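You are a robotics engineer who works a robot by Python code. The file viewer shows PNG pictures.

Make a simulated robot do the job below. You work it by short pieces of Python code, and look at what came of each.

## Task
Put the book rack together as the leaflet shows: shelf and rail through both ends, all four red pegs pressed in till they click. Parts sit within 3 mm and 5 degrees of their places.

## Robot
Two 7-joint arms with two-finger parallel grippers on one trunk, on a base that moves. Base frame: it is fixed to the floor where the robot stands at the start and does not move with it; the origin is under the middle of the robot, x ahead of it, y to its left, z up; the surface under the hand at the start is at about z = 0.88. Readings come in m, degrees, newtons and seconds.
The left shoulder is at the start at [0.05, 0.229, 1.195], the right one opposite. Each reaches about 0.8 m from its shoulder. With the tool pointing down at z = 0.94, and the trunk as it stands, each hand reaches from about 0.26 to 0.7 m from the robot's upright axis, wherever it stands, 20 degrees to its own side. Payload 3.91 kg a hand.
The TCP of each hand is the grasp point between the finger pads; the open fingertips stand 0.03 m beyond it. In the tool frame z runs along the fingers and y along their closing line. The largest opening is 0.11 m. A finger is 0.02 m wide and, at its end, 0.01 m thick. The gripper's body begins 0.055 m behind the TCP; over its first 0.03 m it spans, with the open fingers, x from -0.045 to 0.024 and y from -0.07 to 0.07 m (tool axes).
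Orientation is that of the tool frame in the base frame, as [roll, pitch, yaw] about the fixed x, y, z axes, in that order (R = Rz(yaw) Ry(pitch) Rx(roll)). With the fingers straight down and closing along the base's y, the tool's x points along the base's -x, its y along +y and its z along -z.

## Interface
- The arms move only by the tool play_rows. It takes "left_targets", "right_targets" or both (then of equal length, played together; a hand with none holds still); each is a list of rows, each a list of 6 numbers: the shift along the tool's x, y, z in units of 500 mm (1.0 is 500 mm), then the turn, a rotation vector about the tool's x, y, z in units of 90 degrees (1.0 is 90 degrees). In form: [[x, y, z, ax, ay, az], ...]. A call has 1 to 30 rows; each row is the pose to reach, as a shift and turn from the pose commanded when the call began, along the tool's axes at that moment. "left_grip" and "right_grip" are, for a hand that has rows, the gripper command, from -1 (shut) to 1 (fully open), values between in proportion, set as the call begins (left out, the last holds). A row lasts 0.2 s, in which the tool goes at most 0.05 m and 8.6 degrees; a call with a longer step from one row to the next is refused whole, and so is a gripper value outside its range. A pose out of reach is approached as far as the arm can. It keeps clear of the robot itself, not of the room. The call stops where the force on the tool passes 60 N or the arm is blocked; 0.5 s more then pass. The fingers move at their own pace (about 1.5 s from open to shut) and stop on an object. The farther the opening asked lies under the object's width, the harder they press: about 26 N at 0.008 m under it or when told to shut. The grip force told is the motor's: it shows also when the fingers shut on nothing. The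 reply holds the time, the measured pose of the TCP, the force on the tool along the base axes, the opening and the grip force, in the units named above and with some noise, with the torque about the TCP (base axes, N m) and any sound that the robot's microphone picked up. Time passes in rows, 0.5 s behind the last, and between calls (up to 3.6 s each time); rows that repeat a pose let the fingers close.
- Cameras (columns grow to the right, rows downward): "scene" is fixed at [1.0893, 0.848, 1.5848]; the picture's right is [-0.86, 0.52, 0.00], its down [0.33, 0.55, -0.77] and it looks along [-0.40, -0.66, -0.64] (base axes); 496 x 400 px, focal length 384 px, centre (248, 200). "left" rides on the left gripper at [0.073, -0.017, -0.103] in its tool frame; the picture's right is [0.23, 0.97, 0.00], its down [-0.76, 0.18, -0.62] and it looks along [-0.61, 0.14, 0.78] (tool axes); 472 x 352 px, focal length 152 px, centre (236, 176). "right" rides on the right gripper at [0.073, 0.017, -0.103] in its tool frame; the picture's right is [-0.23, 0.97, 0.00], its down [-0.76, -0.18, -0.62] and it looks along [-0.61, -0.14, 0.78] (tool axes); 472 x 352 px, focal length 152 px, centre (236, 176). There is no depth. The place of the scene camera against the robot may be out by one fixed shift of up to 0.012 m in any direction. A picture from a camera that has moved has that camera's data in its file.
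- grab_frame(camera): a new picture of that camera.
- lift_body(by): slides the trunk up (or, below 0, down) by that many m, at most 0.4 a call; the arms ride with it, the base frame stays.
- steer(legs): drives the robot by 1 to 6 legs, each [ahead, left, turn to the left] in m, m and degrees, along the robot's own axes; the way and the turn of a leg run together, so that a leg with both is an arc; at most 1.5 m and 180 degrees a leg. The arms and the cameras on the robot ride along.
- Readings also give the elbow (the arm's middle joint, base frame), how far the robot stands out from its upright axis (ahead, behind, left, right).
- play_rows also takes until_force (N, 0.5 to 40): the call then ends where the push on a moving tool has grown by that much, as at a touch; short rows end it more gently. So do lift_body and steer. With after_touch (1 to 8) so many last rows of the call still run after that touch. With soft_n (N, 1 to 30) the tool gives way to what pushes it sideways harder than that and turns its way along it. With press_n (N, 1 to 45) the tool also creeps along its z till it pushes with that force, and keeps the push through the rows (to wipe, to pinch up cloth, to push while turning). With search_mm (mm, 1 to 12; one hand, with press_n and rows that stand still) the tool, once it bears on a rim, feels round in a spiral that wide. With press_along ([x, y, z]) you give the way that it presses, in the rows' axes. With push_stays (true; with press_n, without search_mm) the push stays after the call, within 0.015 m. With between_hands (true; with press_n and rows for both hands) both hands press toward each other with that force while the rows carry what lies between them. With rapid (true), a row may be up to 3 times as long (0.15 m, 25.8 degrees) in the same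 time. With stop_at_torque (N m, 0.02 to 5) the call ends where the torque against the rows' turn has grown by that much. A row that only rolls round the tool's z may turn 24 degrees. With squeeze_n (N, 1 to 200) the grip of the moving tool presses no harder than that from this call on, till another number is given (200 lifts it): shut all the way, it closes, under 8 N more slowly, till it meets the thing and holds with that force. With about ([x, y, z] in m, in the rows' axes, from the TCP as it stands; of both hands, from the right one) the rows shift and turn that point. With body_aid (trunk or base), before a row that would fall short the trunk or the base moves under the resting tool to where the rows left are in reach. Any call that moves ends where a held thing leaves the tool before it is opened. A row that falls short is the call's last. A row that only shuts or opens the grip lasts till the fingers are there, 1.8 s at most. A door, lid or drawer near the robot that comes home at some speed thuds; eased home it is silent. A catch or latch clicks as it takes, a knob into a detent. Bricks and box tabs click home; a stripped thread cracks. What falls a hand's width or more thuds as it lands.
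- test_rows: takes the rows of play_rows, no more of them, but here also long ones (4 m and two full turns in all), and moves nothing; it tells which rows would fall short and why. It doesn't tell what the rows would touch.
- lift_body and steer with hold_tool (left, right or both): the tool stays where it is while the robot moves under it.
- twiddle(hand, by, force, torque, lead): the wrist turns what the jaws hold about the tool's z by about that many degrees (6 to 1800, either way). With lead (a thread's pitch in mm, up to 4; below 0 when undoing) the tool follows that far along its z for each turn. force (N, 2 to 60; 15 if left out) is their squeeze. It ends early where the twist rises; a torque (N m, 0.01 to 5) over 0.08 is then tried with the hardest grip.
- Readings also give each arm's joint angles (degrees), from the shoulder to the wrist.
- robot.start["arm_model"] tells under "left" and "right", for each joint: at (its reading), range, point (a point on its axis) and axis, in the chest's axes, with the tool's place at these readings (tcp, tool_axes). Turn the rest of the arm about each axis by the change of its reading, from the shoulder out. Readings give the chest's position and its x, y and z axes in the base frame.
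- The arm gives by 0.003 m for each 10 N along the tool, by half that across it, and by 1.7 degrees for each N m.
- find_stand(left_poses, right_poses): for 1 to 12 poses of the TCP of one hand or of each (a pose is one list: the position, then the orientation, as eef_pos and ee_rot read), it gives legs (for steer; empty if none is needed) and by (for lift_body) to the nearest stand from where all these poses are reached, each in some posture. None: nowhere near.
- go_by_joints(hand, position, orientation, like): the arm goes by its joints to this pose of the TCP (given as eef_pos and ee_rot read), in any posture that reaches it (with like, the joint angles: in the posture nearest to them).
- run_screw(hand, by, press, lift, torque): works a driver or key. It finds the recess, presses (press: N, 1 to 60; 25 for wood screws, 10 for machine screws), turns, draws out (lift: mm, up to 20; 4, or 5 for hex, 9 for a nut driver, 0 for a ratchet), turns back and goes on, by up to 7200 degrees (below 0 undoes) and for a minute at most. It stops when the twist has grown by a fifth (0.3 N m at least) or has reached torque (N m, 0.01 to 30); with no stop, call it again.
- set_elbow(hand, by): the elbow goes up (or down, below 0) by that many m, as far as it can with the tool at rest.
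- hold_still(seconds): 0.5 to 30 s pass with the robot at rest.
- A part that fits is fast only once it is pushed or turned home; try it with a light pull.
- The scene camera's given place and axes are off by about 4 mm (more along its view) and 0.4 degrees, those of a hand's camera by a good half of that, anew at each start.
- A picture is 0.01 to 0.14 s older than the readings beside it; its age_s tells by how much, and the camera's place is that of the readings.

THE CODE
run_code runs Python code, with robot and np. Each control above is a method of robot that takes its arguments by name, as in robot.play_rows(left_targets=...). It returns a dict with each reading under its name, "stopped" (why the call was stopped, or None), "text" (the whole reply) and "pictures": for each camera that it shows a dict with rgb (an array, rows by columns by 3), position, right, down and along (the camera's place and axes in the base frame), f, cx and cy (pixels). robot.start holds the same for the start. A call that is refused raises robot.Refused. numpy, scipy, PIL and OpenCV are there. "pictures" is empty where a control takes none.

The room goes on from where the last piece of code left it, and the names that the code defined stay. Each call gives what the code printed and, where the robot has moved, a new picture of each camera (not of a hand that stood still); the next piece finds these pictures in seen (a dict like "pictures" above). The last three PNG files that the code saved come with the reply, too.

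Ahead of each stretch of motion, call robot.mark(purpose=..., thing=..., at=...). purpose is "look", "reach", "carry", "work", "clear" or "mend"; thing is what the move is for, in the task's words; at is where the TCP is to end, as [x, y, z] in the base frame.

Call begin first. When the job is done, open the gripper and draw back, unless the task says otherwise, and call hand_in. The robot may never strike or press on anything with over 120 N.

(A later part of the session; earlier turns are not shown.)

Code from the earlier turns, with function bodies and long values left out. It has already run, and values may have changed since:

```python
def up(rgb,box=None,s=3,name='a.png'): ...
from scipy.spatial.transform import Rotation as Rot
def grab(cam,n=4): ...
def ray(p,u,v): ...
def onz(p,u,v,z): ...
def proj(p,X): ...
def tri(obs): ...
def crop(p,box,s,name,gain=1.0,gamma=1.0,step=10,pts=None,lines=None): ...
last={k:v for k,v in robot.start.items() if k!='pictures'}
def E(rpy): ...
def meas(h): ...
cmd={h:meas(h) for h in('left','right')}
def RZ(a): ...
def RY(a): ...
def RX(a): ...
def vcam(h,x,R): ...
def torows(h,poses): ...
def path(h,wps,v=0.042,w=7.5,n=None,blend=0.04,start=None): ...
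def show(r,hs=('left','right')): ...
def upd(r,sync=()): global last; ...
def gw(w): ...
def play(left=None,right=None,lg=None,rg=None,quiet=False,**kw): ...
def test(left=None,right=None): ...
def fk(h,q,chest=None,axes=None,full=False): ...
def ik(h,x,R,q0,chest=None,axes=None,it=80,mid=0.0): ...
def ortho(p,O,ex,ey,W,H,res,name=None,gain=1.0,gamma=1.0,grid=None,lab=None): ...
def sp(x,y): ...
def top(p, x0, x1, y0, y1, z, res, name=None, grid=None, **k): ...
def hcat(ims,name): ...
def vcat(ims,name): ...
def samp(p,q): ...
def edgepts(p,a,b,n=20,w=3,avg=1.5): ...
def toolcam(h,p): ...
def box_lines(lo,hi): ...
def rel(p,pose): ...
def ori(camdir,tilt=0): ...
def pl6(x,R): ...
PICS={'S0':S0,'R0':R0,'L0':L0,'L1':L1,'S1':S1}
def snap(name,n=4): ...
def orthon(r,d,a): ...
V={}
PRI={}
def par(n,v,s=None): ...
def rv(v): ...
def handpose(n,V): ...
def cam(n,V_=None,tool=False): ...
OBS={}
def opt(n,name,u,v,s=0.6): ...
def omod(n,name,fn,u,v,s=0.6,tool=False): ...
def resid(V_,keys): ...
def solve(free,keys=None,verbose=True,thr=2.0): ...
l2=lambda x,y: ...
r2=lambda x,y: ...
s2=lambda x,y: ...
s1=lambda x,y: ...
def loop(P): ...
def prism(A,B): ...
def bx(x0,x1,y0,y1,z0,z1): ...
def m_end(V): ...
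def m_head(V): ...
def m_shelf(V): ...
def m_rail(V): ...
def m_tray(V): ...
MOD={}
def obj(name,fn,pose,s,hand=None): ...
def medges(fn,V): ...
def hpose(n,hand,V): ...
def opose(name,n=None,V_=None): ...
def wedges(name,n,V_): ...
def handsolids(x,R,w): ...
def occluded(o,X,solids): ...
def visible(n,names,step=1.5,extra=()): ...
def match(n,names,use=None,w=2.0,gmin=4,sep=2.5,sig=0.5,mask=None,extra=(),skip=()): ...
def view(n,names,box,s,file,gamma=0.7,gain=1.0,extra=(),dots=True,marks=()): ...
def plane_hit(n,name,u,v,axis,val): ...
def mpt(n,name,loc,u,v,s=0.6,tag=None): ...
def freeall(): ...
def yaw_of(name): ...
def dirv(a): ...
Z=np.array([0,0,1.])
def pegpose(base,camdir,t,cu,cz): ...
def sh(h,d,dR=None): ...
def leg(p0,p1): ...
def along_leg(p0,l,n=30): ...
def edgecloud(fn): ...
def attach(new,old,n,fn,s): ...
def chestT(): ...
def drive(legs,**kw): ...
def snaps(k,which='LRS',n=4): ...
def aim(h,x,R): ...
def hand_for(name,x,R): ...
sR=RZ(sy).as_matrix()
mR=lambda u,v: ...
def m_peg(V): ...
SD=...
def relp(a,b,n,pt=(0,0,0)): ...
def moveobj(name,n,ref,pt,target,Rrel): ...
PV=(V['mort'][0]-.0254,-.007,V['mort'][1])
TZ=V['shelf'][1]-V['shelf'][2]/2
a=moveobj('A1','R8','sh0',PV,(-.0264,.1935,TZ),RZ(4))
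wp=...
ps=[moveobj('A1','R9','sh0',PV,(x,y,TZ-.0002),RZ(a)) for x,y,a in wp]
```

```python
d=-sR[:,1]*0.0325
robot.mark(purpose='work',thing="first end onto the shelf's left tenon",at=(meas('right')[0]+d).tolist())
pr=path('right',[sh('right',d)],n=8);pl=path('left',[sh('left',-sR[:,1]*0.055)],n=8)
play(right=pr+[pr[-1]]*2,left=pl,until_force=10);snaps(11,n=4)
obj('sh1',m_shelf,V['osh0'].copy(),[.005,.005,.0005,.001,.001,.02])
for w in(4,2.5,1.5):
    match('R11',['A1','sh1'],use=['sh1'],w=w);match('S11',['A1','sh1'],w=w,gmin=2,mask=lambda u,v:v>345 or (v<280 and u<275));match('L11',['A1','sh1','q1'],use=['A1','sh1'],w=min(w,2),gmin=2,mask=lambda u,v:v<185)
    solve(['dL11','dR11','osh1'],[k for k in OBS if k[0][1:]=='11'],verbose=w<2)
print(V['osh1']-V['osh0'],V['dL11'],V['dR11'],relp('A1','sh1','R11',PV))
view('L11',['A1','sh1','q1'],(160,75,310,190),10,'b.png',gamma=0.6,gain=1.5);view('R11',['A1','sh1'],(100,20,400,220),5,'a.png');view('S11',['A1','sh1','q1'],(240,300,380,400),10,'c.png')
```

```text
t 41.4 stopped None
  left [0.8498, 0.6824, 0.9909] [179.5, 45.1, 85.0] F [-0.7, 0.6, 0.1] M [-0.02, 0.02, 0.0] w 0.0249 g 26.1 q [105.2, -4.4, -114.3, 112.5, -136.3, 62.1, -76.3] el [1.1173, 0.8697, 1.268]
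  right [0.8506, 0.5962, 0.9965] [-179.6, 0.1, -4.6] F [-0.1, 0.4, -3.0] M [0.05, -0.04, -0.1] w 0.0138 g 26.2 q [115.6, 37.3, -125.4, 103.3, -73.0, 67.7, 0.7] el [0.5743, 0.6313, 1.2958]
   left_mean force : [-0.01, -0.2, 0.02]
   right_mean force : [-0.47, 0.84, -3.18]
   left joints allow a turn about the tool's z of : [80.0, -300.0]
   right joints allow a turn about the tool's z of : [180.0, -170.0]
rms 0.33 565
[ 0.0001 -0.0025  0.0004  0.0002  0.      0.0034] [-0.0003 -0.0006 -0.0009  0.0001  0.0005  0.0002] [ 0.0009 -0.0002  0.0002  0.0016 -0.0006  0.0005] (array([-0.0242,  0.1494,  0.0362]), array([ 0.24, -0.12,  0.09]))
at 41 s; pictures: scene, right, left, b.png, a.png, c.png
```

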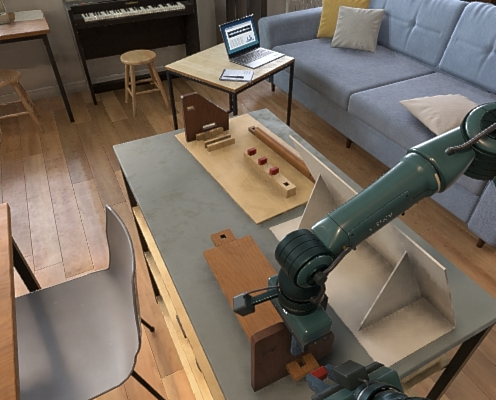

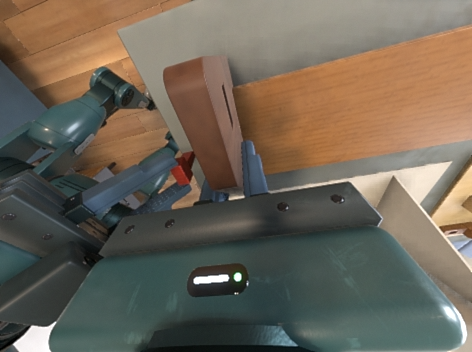

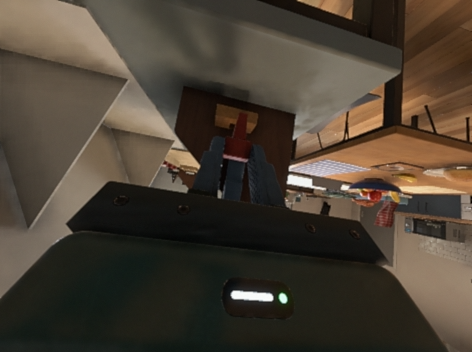

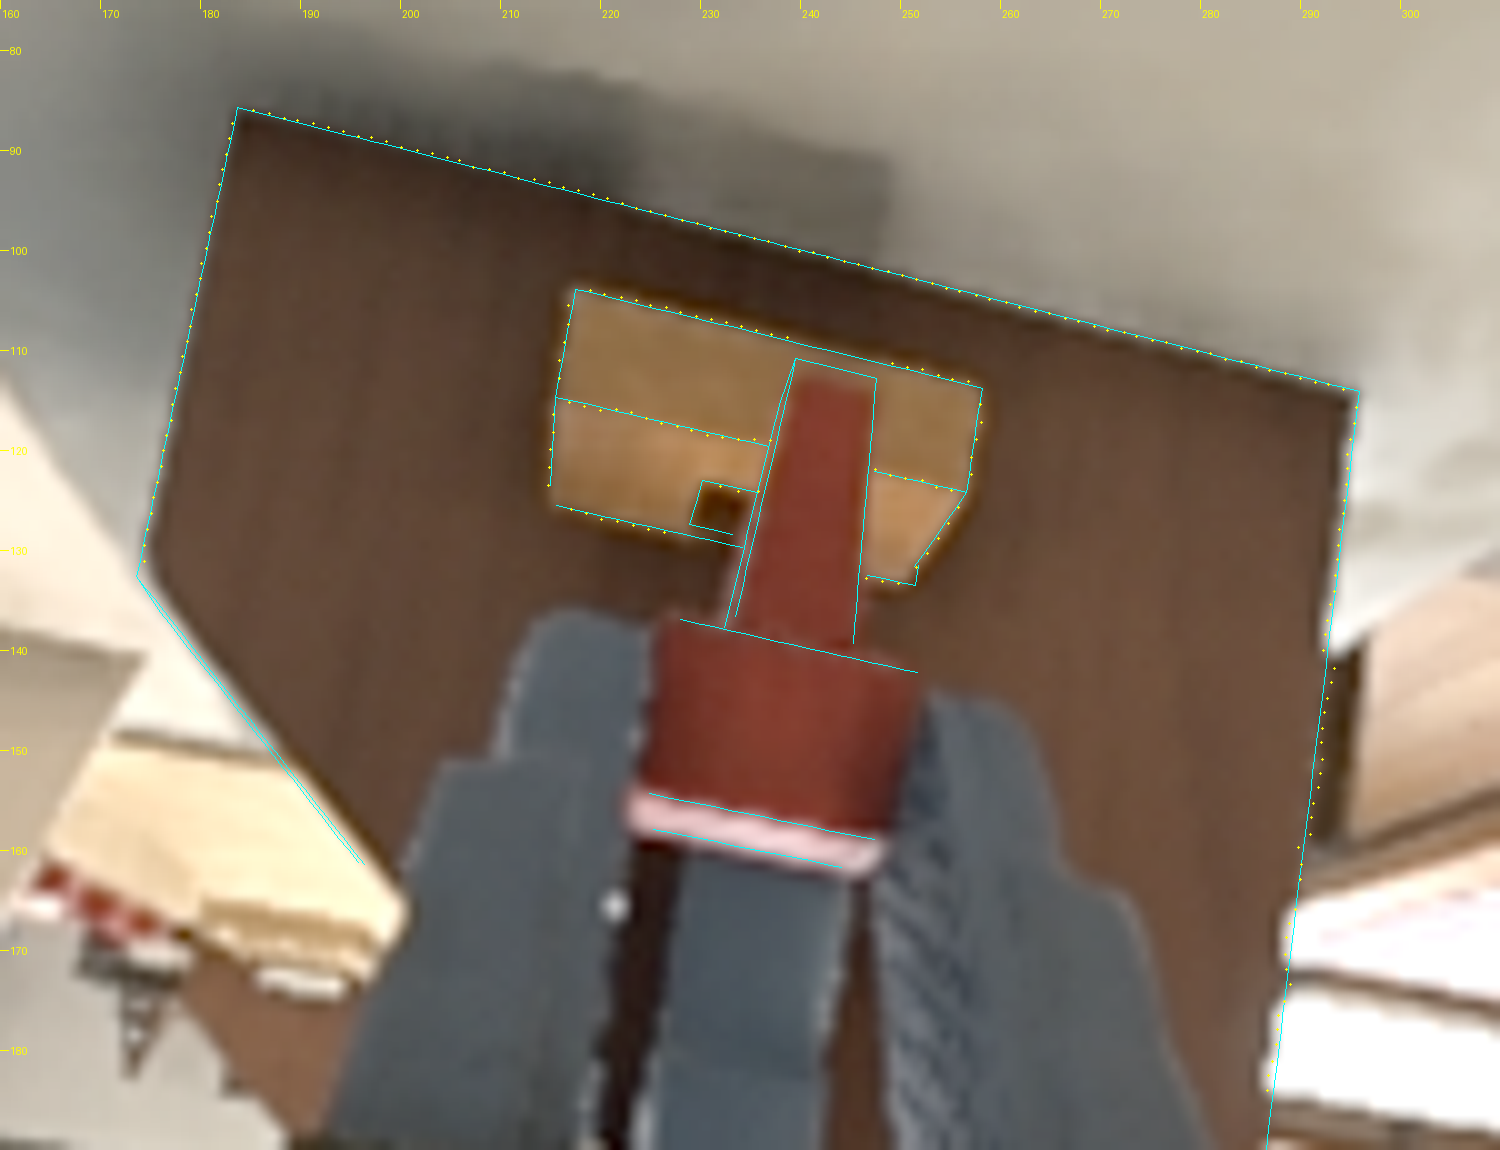

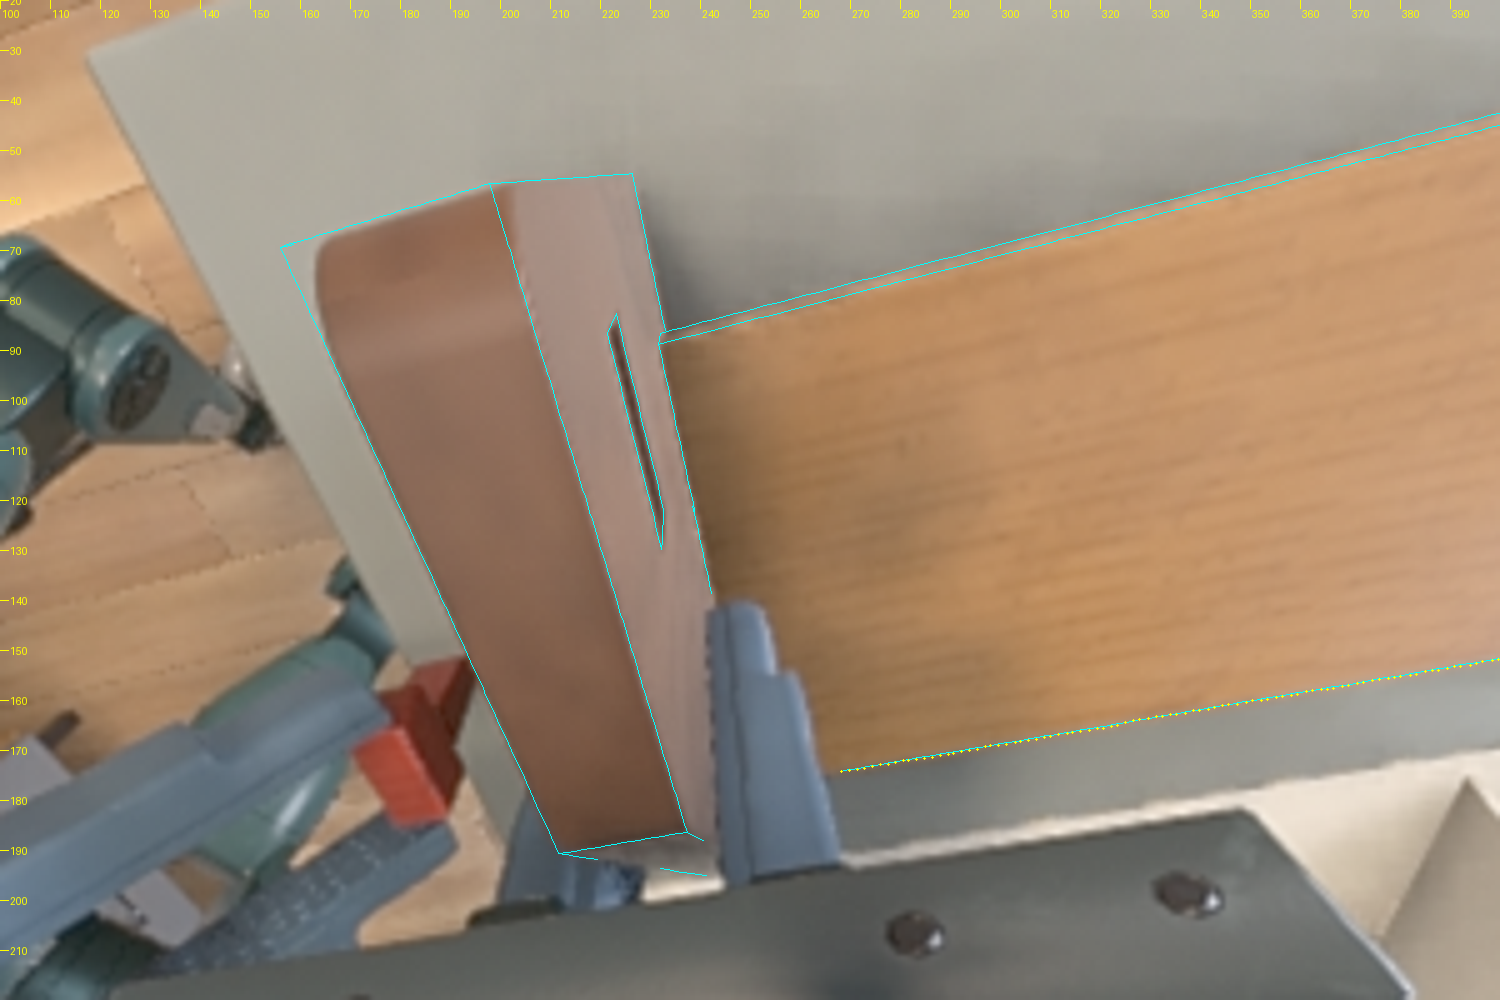

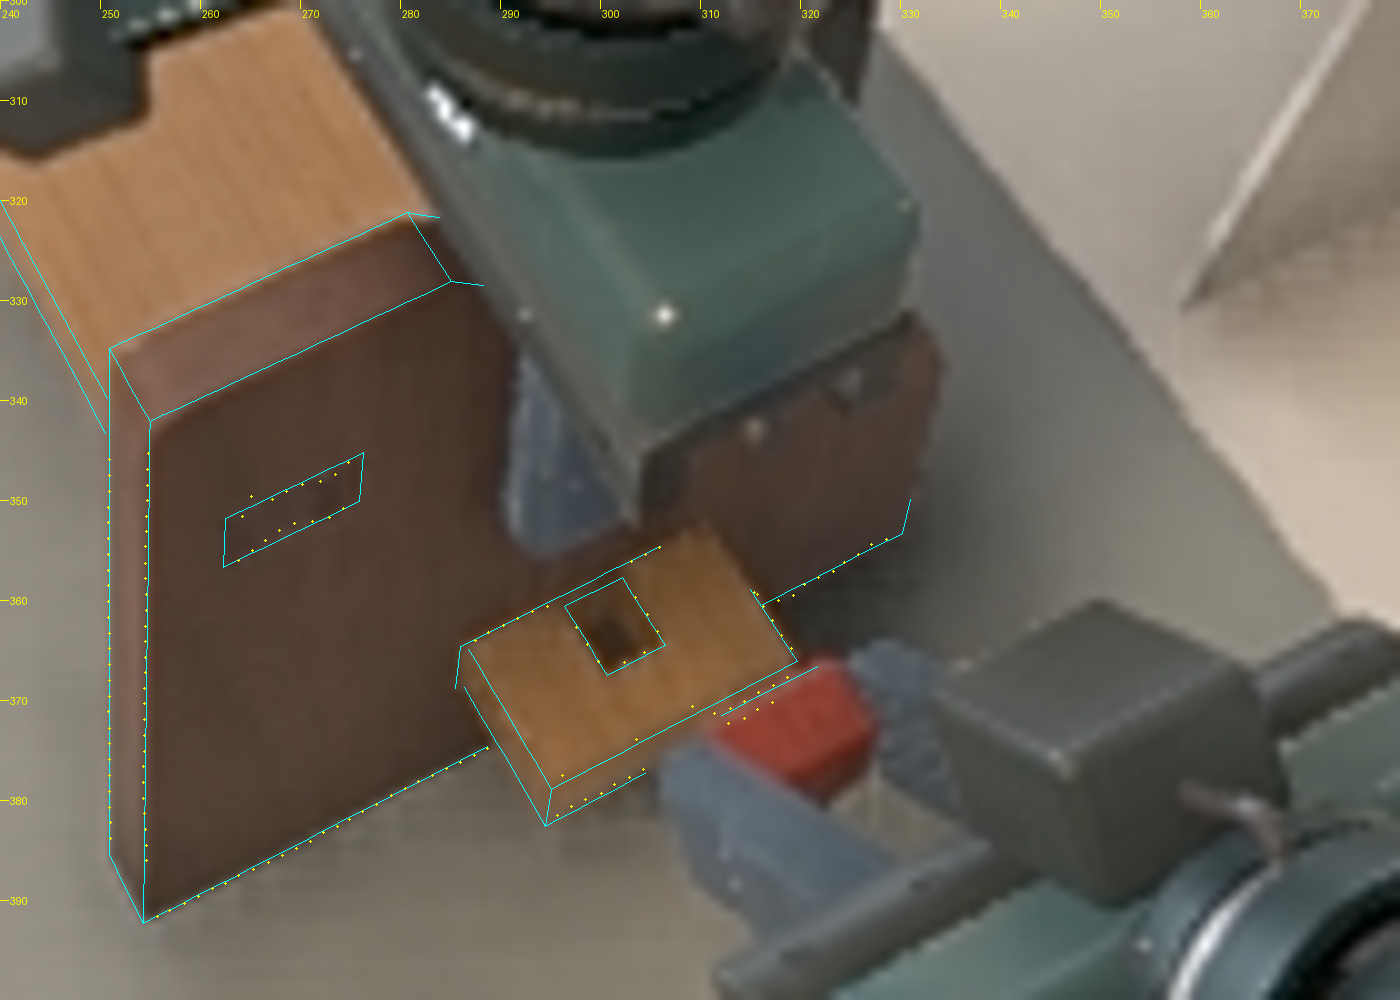

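```python
par('shank',[.0115,.013,.027,.008,.009],[.001,.001,.003,.001,.002])
for w in(2.5,1.5,1.2):
    match('L7',['q1'],w=w,sep=0.1,skip=[('q1',i) for i in range(24) if False]);
    for n in('R8','R9','R10','R11'): match(n,['q1','A1'],use=['q1'],w=w,sep=2)
    match('S11',['q1'],w=min(w,1.5),sep=2)
    SD=solve(['oq1','shank'],[k for k in OBS if k[1]=='q1'],verbose=w<1.4)
print(V['oq1'],SD['oq1'],V['shank'],SD['shank'],relp('q1','sh1','L11'),relp('q1','sh1','L11',(0,0,-V['shank'][2])))
hcat([view(n,['q1','A1'],(140,135,210,205),9,'a.png',gamma=0.6) for n in('R8','R10','R11')],'a.png')
hcat([view('L7',['q1'],(215,105,265,170),12,'b.png'),view('S11',['q1'],(295,350,345,400),12,'b.png')],'b.png')
```

```text
rms 0.67 325
  big ('R9', 'q1', 4) [-0.7 -1.  -0.9 -0.6 -0.9]
  big ('R10', 'q1', 2) [-1.   1.  -0.5 -0.8 -0.7]
  big ('R10', 'q1', 3) [-1.  -1.  -0.9]
  big ('R10', 'q1', 15) [-0.7 -0.7 -0.9]
[ 0.0054 -0.0001  0.0371  1.7756 -1.7406 -0.7325] [0.0001 0.0001 0.0001 0.0083 0.0067 0.0078] [0.0116 0.0133 0.0262 0.0072 0.0128] [0.0004 0.0005 0.0004 0.0003 0.0006] (array([0.0023, 0.2189, 0.0791]), array([  0.02,   0.68, 179.18])) (array([0.0026, 0.2189, 0.0529]), array([  0.02,   0.68, 179.18]))
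at 41 s; pictures: a.png, b.png
```

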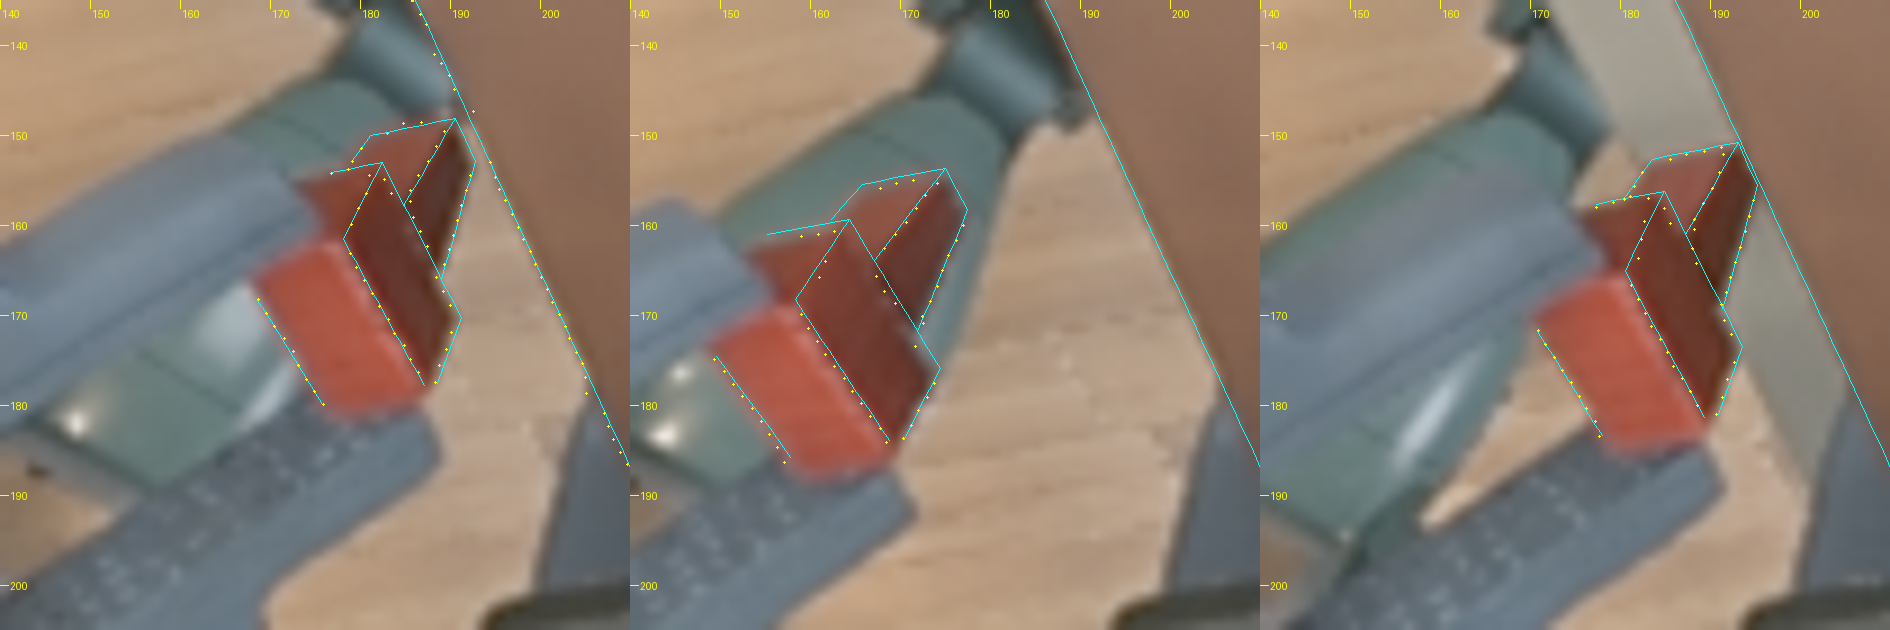

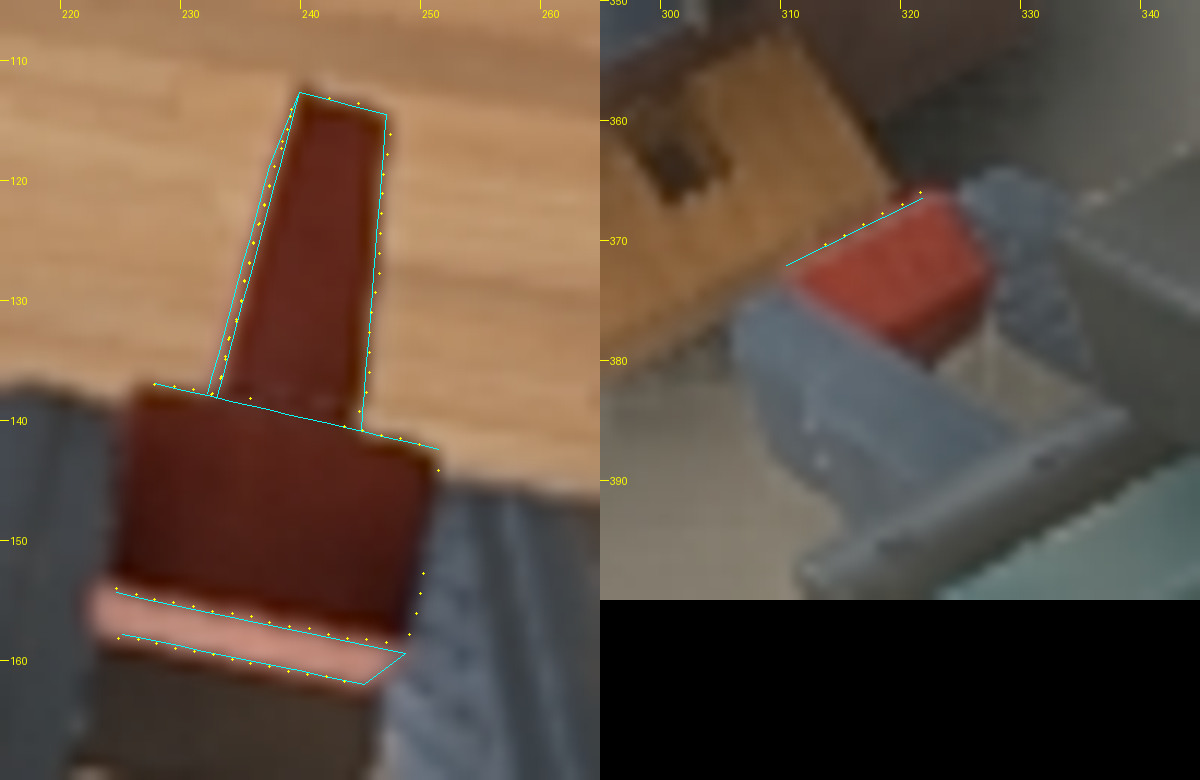

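```python
def detach(new,old,n,fn,s):
    x,R=opose(old,n);obj(new,fn,np.r_[x,Rot.from_matrix(R).as_rotvec()],s)
detach('A2','A1','R11',m_end,[.002,.002,.001,.02,.002,.02])
HY=V['len'][0]/2+V['hole'][0];ZT=V['shelf'][1]
PE=(0,-.0065,-V['shank'][2])   # the tip's outer edge (peg is turned 180 deg against the shelf)
a=moveobj('q1','L11','sh1',PE,(0,HY+.007-.0013,ZT+.003),RX(-8)*RZ(180))
print(a[0]-cmd['left'][0],a[1].as_euler('xyz',degrees=True))
pr=[cmd['right']]*2+path('right',[sh('right',[0,0,.045])],n=4)
pl=[cmd['left']]*3+path('left',[a],n=6)
r=test(left=pl,right=pr+[pr[-1]]*3)
if 'every row' in r['text']:
    robot.mark(purpose='carry',thing="first red peg into the shelf's left tenon",at=[.844,.635,.955])
    play(left=pl,right=pr,rg=0.028);snaps(12,n=6)
    obj('sh2',m_shelf,V['osh1'].copy(),[.002,.002,.0005,.001,.001,.01])
    for w in(2,1.5):
        match('R12',['A2','sh2','q1'],w=w,skip=[('A2',12)]);match('S12',['A2','sh2','q1'],w=w,gmin=2,mask=lambda u,v:v>335 or (v<265 and u<275));match('L12',['A2','sh2','q1'],use=['A2','sh2'],w=min(w,2),gmin=2,mask=lambda u,v:v<185)
        solve(['dL12','dR12','osh2','oA2'],[k for k in OBS if k[0][1:]=='12'],verbose=w<2)
    print(V['osh2']-V['osh1'],V['dL12'],V['dR12'],relp('A2','sh2','R12',PV),relp('q1','sh2','L12',PE),HY+.007,ZT)
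    view('L12',['A2','sh2','q1'],(200,80,290,170),12,'b.png',gamma=0.6,gain=1.5);view('R12',['A2','sh2','q1'],(100,20,400,220),4,'a.png');view('S12',['A2','sh2','q1'],(275,325,345,395),14,'c.png')
```

```text
[-0.0057 -0.0402 -0.0098] [-178.7679   52.9237   87.0581]
every row is in reach
t 43.9 stopped None
  left [0.8428, 0.6406, 0.9793] [-179.3, 53.2, 86.3] F [0.5, 0.2, -0.6] M [-0.02, -0.01, 0.0] w 0.0249 g 26.3 q [100.6, -6.9, -116.9, 105.7, -148.4, 61.5, -72.0] el [1.1061, 0.8619, 1.2397]
  right [0.849, 0.5947, 1.0423] [-179.6, 0.1, -4.6] F [0.6, -0.3, -0.6] M [-0.03, 0.02, 0.0] w 0.0278 g 0.0 q [119.9, 38.5, -122.6, 103.2, -69.2, 73.3, -0.7] el [0.5649, 0.6374, 1.3099]
   left joints allow a turn about the tool's z of : [60.0, -280.0]
   right joints allow a turn about the tool's z of : [180.0, -170.0]
rms 0.31 935
[-0.0001 -0.0001 -0.0002 -0.0005  0.0001  0.0011] [0.0005 0.0009 0.001  0.0009 0.0008 0.0018] [ 0.0006  0.001  -0.0011  0.0018 -0.0005 -0.0004] (array([-0.0242,  0.1496,  0.0353]), array([-0.25, -0.13, -0.07])) (array([-0.0003,  0.177 ,  0.0463]), array([  8.06,   0.03, 179.65])) 0.17851445507135938 0.04292568766570037
at 44 s; pictures: scene, right, left, b.png, a.png, c.png
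```

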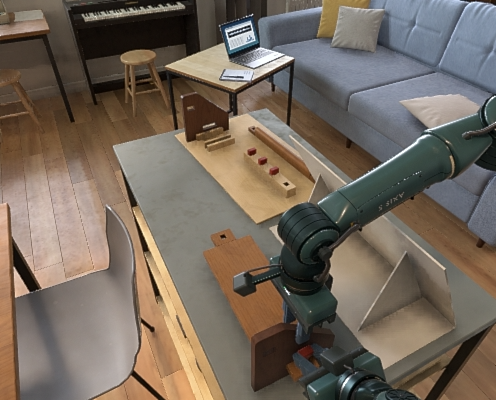

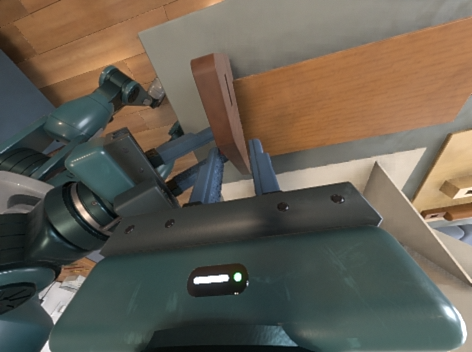

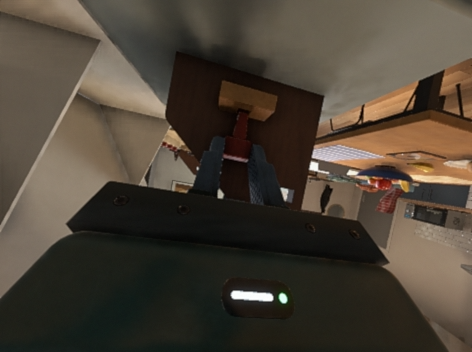

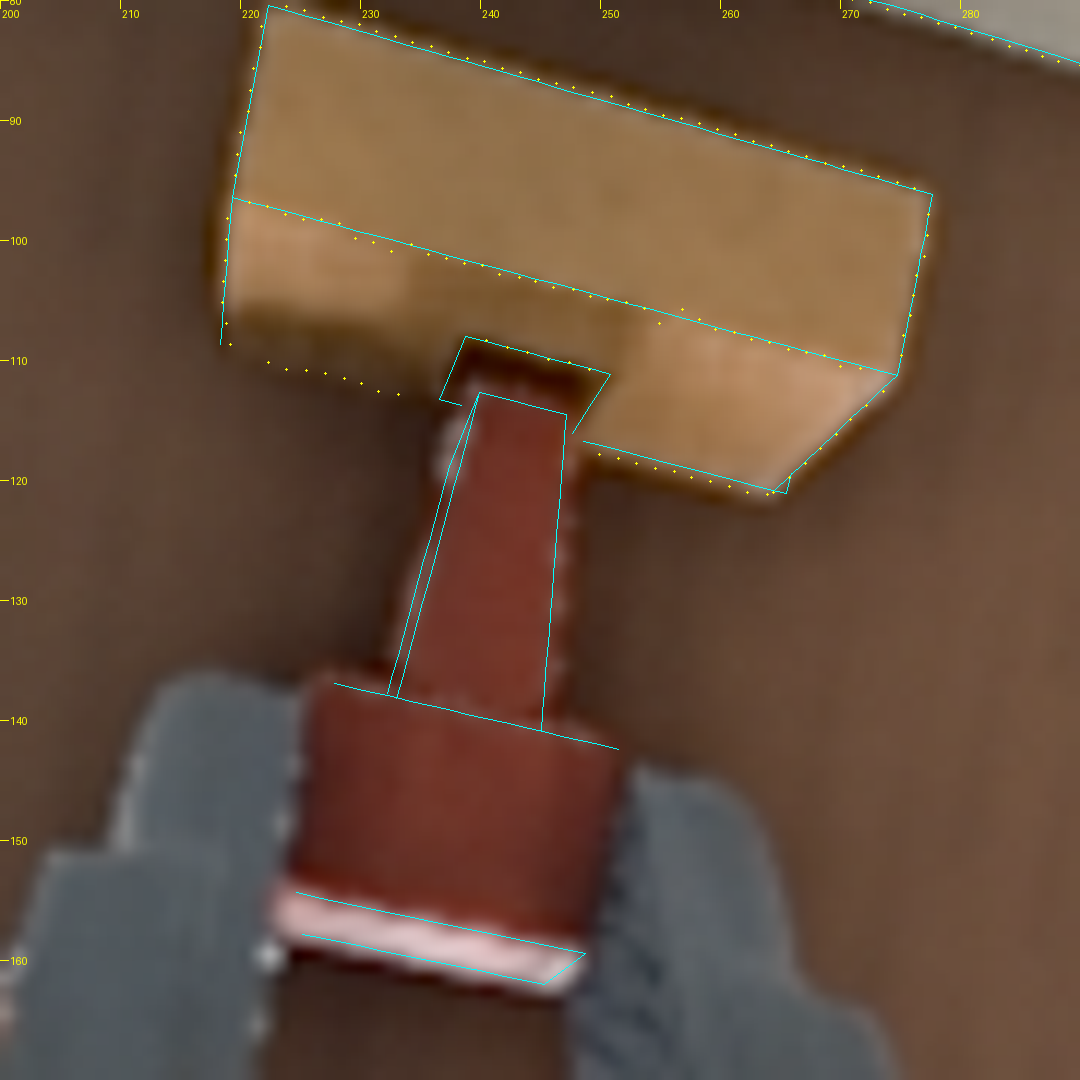

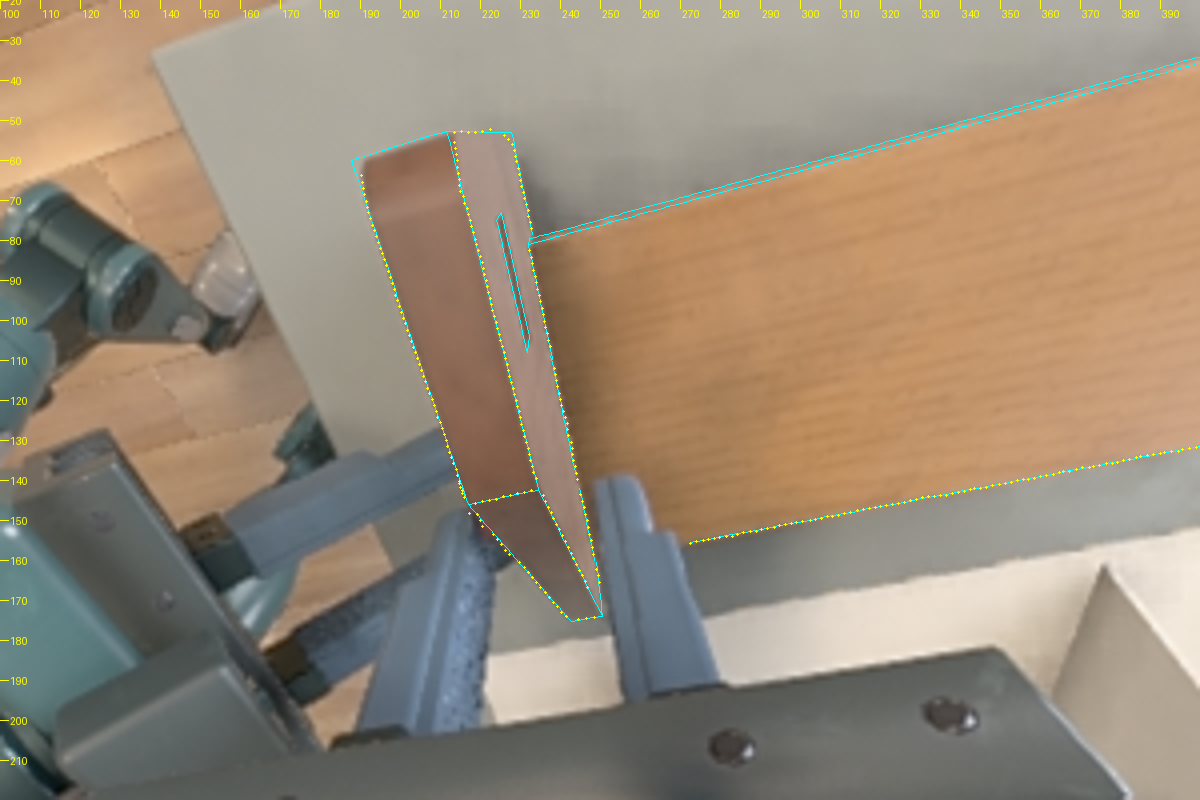

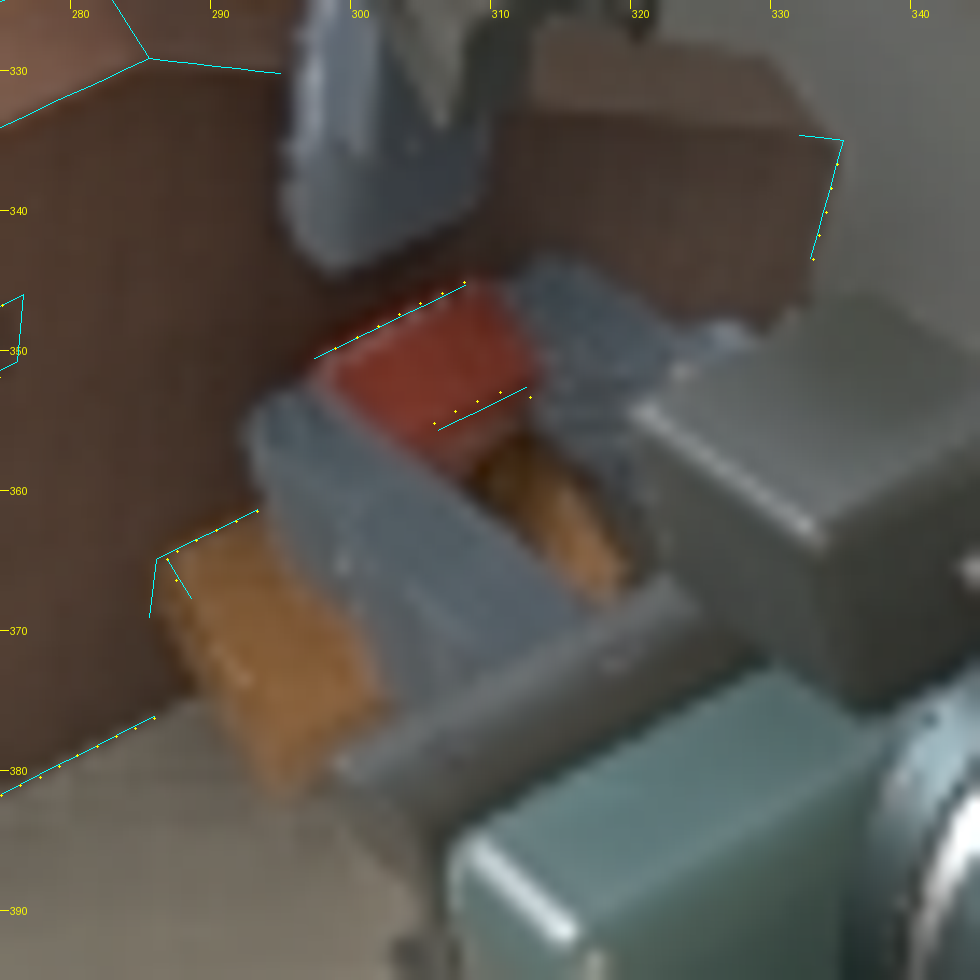

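```python
RIM=HY+.007
wp=[(-.0015,.0015,8),(-.0015,0,8),(-.0014,-.0013,8),(-.0007,-.0017,8),(-.0002,-.002,7.5),(-.0002,-.003,6),(-.0002,-.0045,4),(-.0003,-.0065,2),(-.0004,-.009,.7),(-.0005,-.012,0),(-.0005,-.015,0)]
ps=[moveobj('q1','L12','sh2',PE,(0,RIM+y,ZT+z),RX(-a)*RZ(180)) for y,z,a in wp]
robot.mark(purpose='work',thing="first red peg into the shelf's left tenon",at=[.844,.635,.955])
play(left=ps+[ps[-1]],until_force=6);snaps(13,'LS',n=4)
V['dL13'][:]=V['dL12']
for w in(2,1.5):
    match('L13',['A2','sh2','q1'],use=['A2','sh2'],w=min(w,2),gmin=2,mask=lambda u,v:v<185)
    solve(['dL13'],[k for k in OBS if k[0][1:]=='13'],verbose=w<2)
print(V['dL13'],relp('q1','sh2','L13',PE))
view('L13',['A2','sh2','q1'],(200,90,290,180),10,'b.png',gamma=0.6,gain=1.5)
```

```text
t 46.5 stopped None
  left [0.8428, 0.6342, 0.9659] [-179.5, 45.3, 86.9] F [-0.5, 0.3, 3.9] M [-0.07, 0.0, -0.02] w 0.0249 g 26.4 q [101.0, -8.3, -116.3, 100.2, -136.4, 56.6, -79.9] el [1.102, 0.8606, 1.2459]
   left joints allow a turn about the tool's z of : [70.0, -300.0]
rms 0.32 341
[-0.      0.0001  0.0004  0.0009  0.0006  0.0047] (array([-0.    ,  0.1774,  0.0296]), array([   0.15,   -0.03, -179.44]))
at 47 s; pictures: scene, left, b.png
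```

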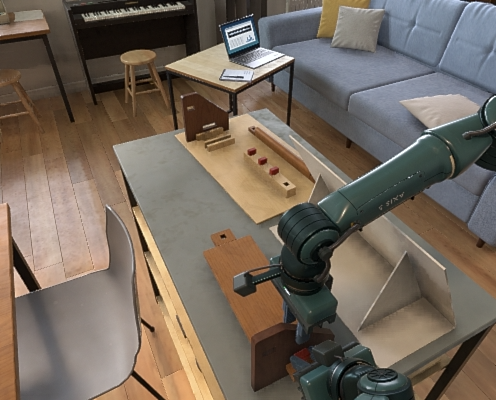

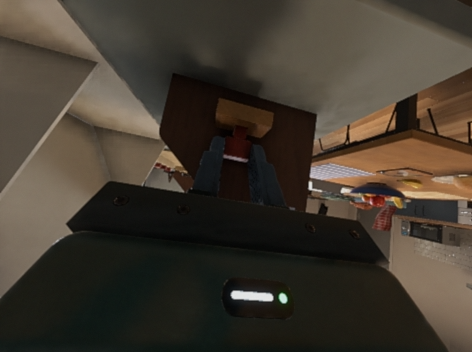

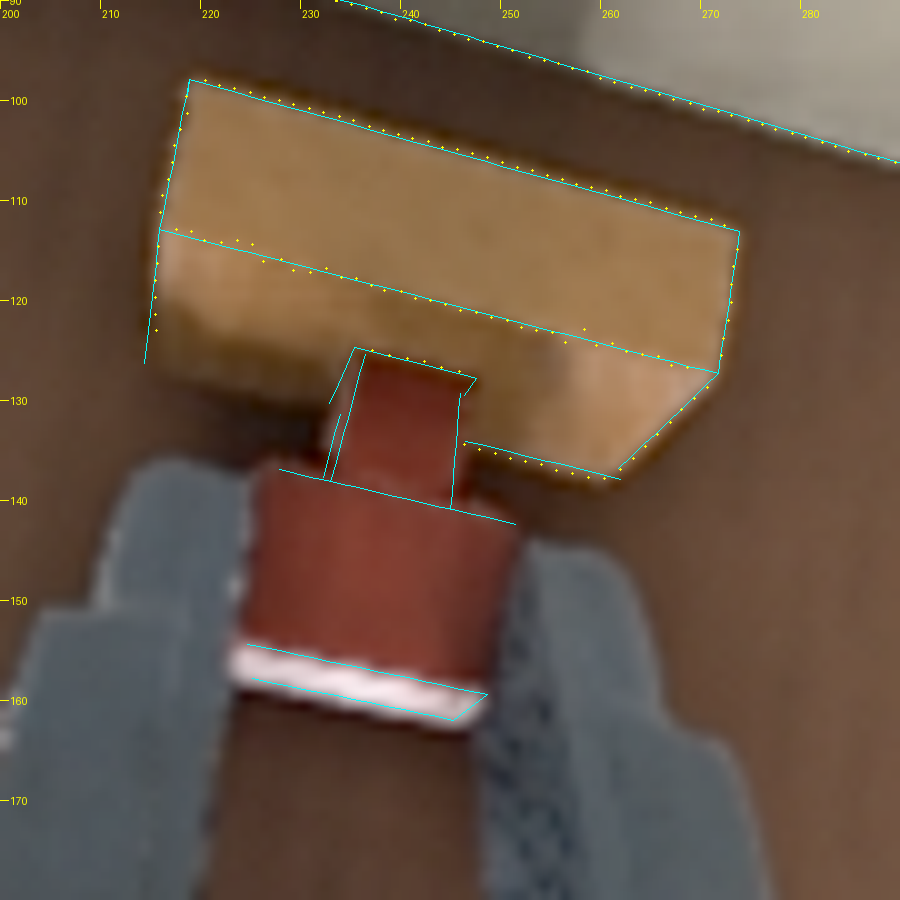

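```python
ps=[sh('left',[0,0,-.0015*i]) for i in range(1,14)]
r=play(left=ps,until_force=20);print(r['text'][:200]);snaps(14,'LS',n=4)
V['dL14'][:]=V['dL13']
for w in(2,1.5):
    match('L14',['A2','sh2','q1'],use=['A2','sh2'],w=min(w,2),gmin=2,mask=lambda u,v:v<185)
    solve(['dL14'],[k for k in OBS if k[0][1:]=='14'],verbose=w<2)
print(V['dL14'],relp('q1','sh2','L14'),ZT)
view('L14',['A2','sh2','q1'],(200,90,290,180),10,'b.png',gamma=0.6,gain=1.5)
```

```text
t 49.4 stopped None
  left [0.8438, 0.6349, 0.9542] [-179.5, 46.0, 86.8] F [-0.5, 3.6, 17.9] M [-0.23, 0.03, 0.01] w 0.0249 g 25.9 q [99.0, -8.6, -117.7, 99.5, -139.6, 56.6, -78.2] el [1.0993, 0.8591, 1.2328]
   left joints allow a turn about the tool's z of : [60.0, -290.0]
   heard : snap
time: 49.4
left_eef_pos: [0.8438, 0.6349, 0.9542]
left_ee_rot: [-179.5, 46.0, 86.8]
left_wrist_force: [-0.5, 3.6, 17.9]
left_moment: [-0.23, 0.03, 0.01]
left_width: 0.0249
left_finger_force: 25.9
left
rms 0.38 306
[-0.0008 -0.0002 -0.0004  0.0033  0.0002  0.0048] (array([0.0002, 0.1711, 0.0436]), array([   0.71,    0.  , -179.53])) 0.04292568766570037
at 49 s; pictures: scene, left, b.png
```

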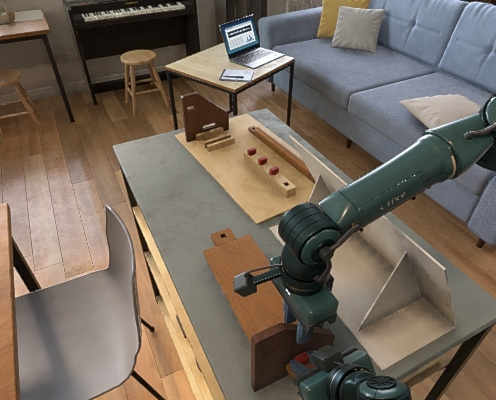

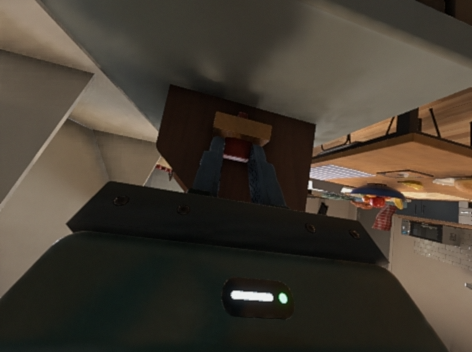

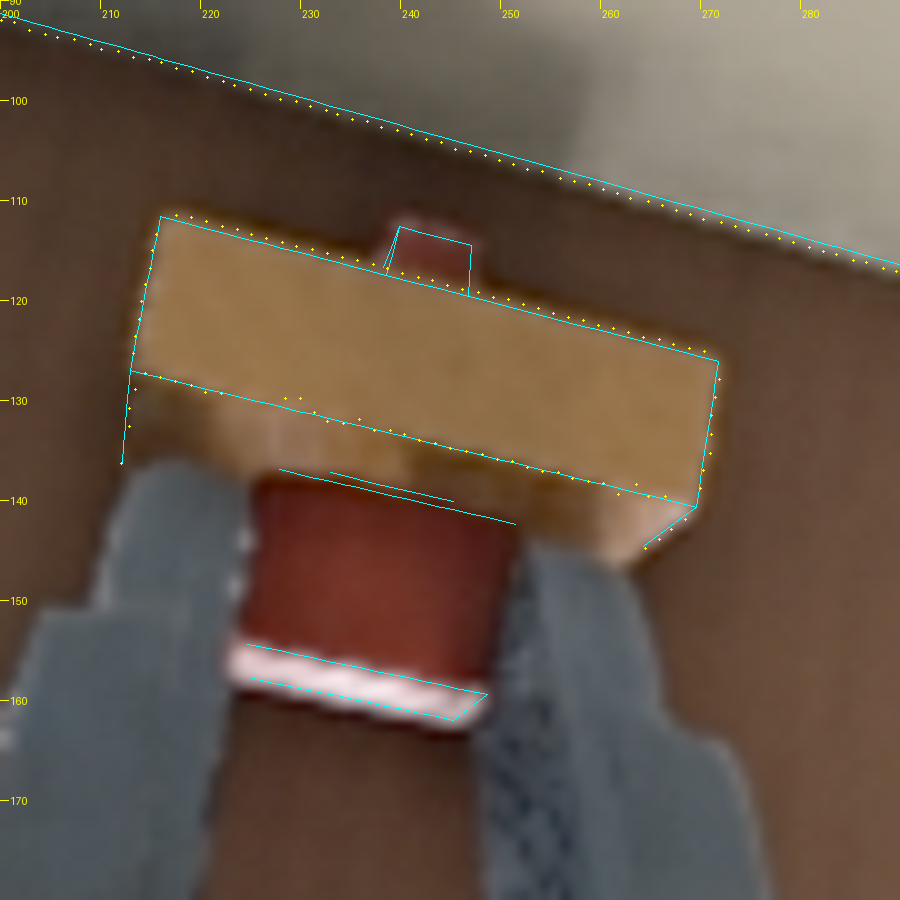

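```python
print(cmd['left'][0],meas('left')[0])
ps=path('left',[sh('left',[0,0,.0105])],n=4)
r=play(left=ps+[ps[-1]]*2);snaps(15,'L',n=3)
crop(L15,(200,90,290,180),6,'b.png',gamma=0.6,gain=1.5)
```

```text
[0.8412 0.6365 0.9466] [0.8438 0.6349 0.9542]
t 50.7 stopped None
  left [0.8442, 0.6348, 0.954] [-179.4, 45.2, 86.9] F [-1.1, 0.1, -1.6] M [0.02, -0.01, -0.02] w 0.0249 g 26.3 q [99.6, -8.5, -117.3, 99.6, -137.8, 56.3, -79.2] el [1.104, 0.8564, 1.2358]
   left_mean force : [-0.64, -0.16, -1.75]
   right_mean force : [-0.25, -0.1, 0.05]
   left joints allow a turn about the tool's z of : [70.0, -290.0]
at 51 s; pictures: scene, b.png
```

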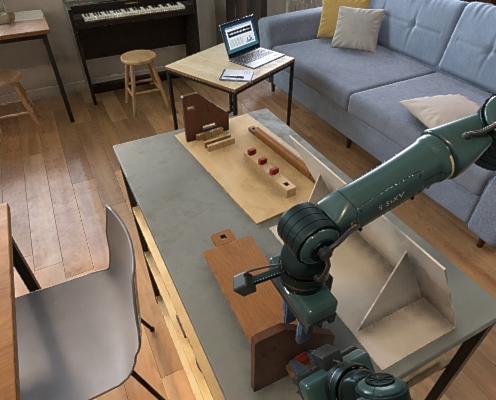

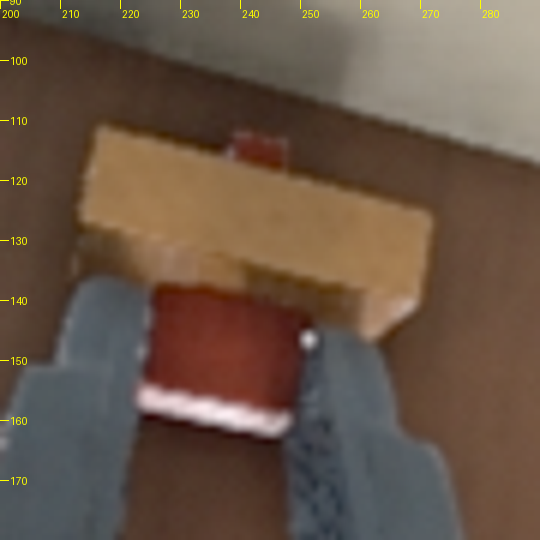

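```python
def rw(p,camdir,t=0):
    c,Rc=chestT();hd=last['robot x, y, heading'][2];x=Rc.apply([p[0],p[1],0])+c;x[2]=p[2];return (x,ori(camdir+hd,t))
def pad(a,n): return a+[a[-1]]*(n-len(a))
pl=[sh('left',[0,0,-.001])]*2+path('left',[sh('left',sR[:,1]*.06+Z*.045),rw([.40,.12,1.10],205,20),rw([.40,.22,1.12],265,0)],w=8.3)
ax,aR=opose('A2');gx=ax+aR@[.003,0,.113]
hx,hR=handpose('R12',V);print(gx-hx)
pr=[cmd['right']]*4+path('right',[sh('right',gx-hx,Rot.from_matrix(aR)*ori(0)*Rot.from_matrix(hR).inv())],n=5)
r=test(left=pl,right=pad(pr,len(pl)))
if 'every row' in r['text']:
    robot.mark(purpose='reach',thing='first end, to carry the shelf within reach of the other parts',at=gx.tolist())
    play(left=pl,right=pr,lg=0.05)
    snaps(16,'R')
    view('R16',['A2','sh2'],(100,20,400,220),4,'a.png')
    LY=-4.08;LR=RZ(LY).as_matrix()
    tgt=np.array([.4862,.28,.88])+LR@[-.0912,.188,0];print('shelf centre',tgt)
    gt=tgt+LR@(opose('sh2')[1].T@(gx-opose('sh2')[0]));print(gt)
    up1=sh('right',[0,0,.32]);ps=path('right',[up1,(gt+[0,0,.32],ori(LY)),(gt+[0,0,.03],ori(LY))],blend=0.03);print(len(ps));test(right=ps[:30])
    q=last['right_joint angles']
    for i,(x,R) in enumerate(ps):
        q,e=ik('right',x,R,q)
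        if i%3==0:print(x.round(2),q.round(),round(e,3),fk('right',q,full=True)[2][3].round(2))
```

```text
[ 0.0001  0.0012 -0.049 ]
every row is in reach
t 55.8 stopped None
  left [1.1721, 0.8413, 1.1191] [-179.5, 0.2, -155.5] F [-0.1, -0.5, -0.5] M [-0.03, 0.01, 0.0] w 0.0498 g 0.1 q [122.8, 52.5, -108.0, 113.3, -69.3, 90.2, -37.5] el [1.297, 1.1176, 1.3007]
  right [0.8495, 0.5974, 0.9925] [179.8, -0.1, -4.8] F [-0.1, 1.2, 0.0] M [-0.03, 0.02, -0.01] w 0.0278 g 0.1 q [115.6, 37.3, -126.0, 104.3, -74.1, 66.8, 1.8] el [0.5743, 0.6314, 1.2963]
   left joints allow a turn about the tool's z of : [130.0, -220.0]
   right joints allow a turn about the tool's z of : [170.0, -170.0]
shelf centre [0.4086 0.474  0.88  ]
[0.4295 0.6298 0.9917]
27
right hand would fall short: row 15, 16, 17, 18, 19, 20, 21, 22, 23, 24, 25, 26, 27 (row 15: joint 1, 6 at its end (1 is at the shoulder); short by 0.038 m and 0.0 degrees; another posture of the arm reaches the last pose; with body_aid the robot looks for a place from which the rows are in reach)
[0.85 0.6  1.01] [ 118.   38. -125.  104.  -72.   69.    2.] 0.0 [0.57 0.64 1.3 ]
[0.85 0.6  1.12] [ 128.   38. -119.  100.  -62.   83.   -3.] 0.0 [0.56 0.66 1.34]
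[0.85 0.6  1.25] [ 137.   34. -113.   86.  -53.   98.   -8.] 0.0 [0.57 0.68 1.38]
[0.8  0.6  1.32] [ 144.   37. -112.   82.  -51.  109.  -12.] 0.0 [0.54 0.7  1.4 ]
[0.68 0.61 1.31] [ 159.   55. -123.   94.  -51.  114.  -19.] 0.0 [0.44 0.74 1.37]
[0.55 0.62 1.31] [ 169.   71. -130.   96.  -59.  114.  -29.] 0.069 [0.38 0.75 1.31]
[0.44 0.63 1.3 ] [ 169.   82. -114.   88.  -78.  114.  -45.] 0.161 [0.35 0.76 1.25]
[0.43 0.63 1.19] [ 68. 115. -41. 108. -71. 114. -55.] 0.0 [0.31 0.87 1.25]
[0.43 0.63 1.07] [ 71. 121. -67. 118. -79.  91. -57.] 0.0 [0.3  0.9  1.25]
at 56 s; pictures: scene, right, left, a.png
```

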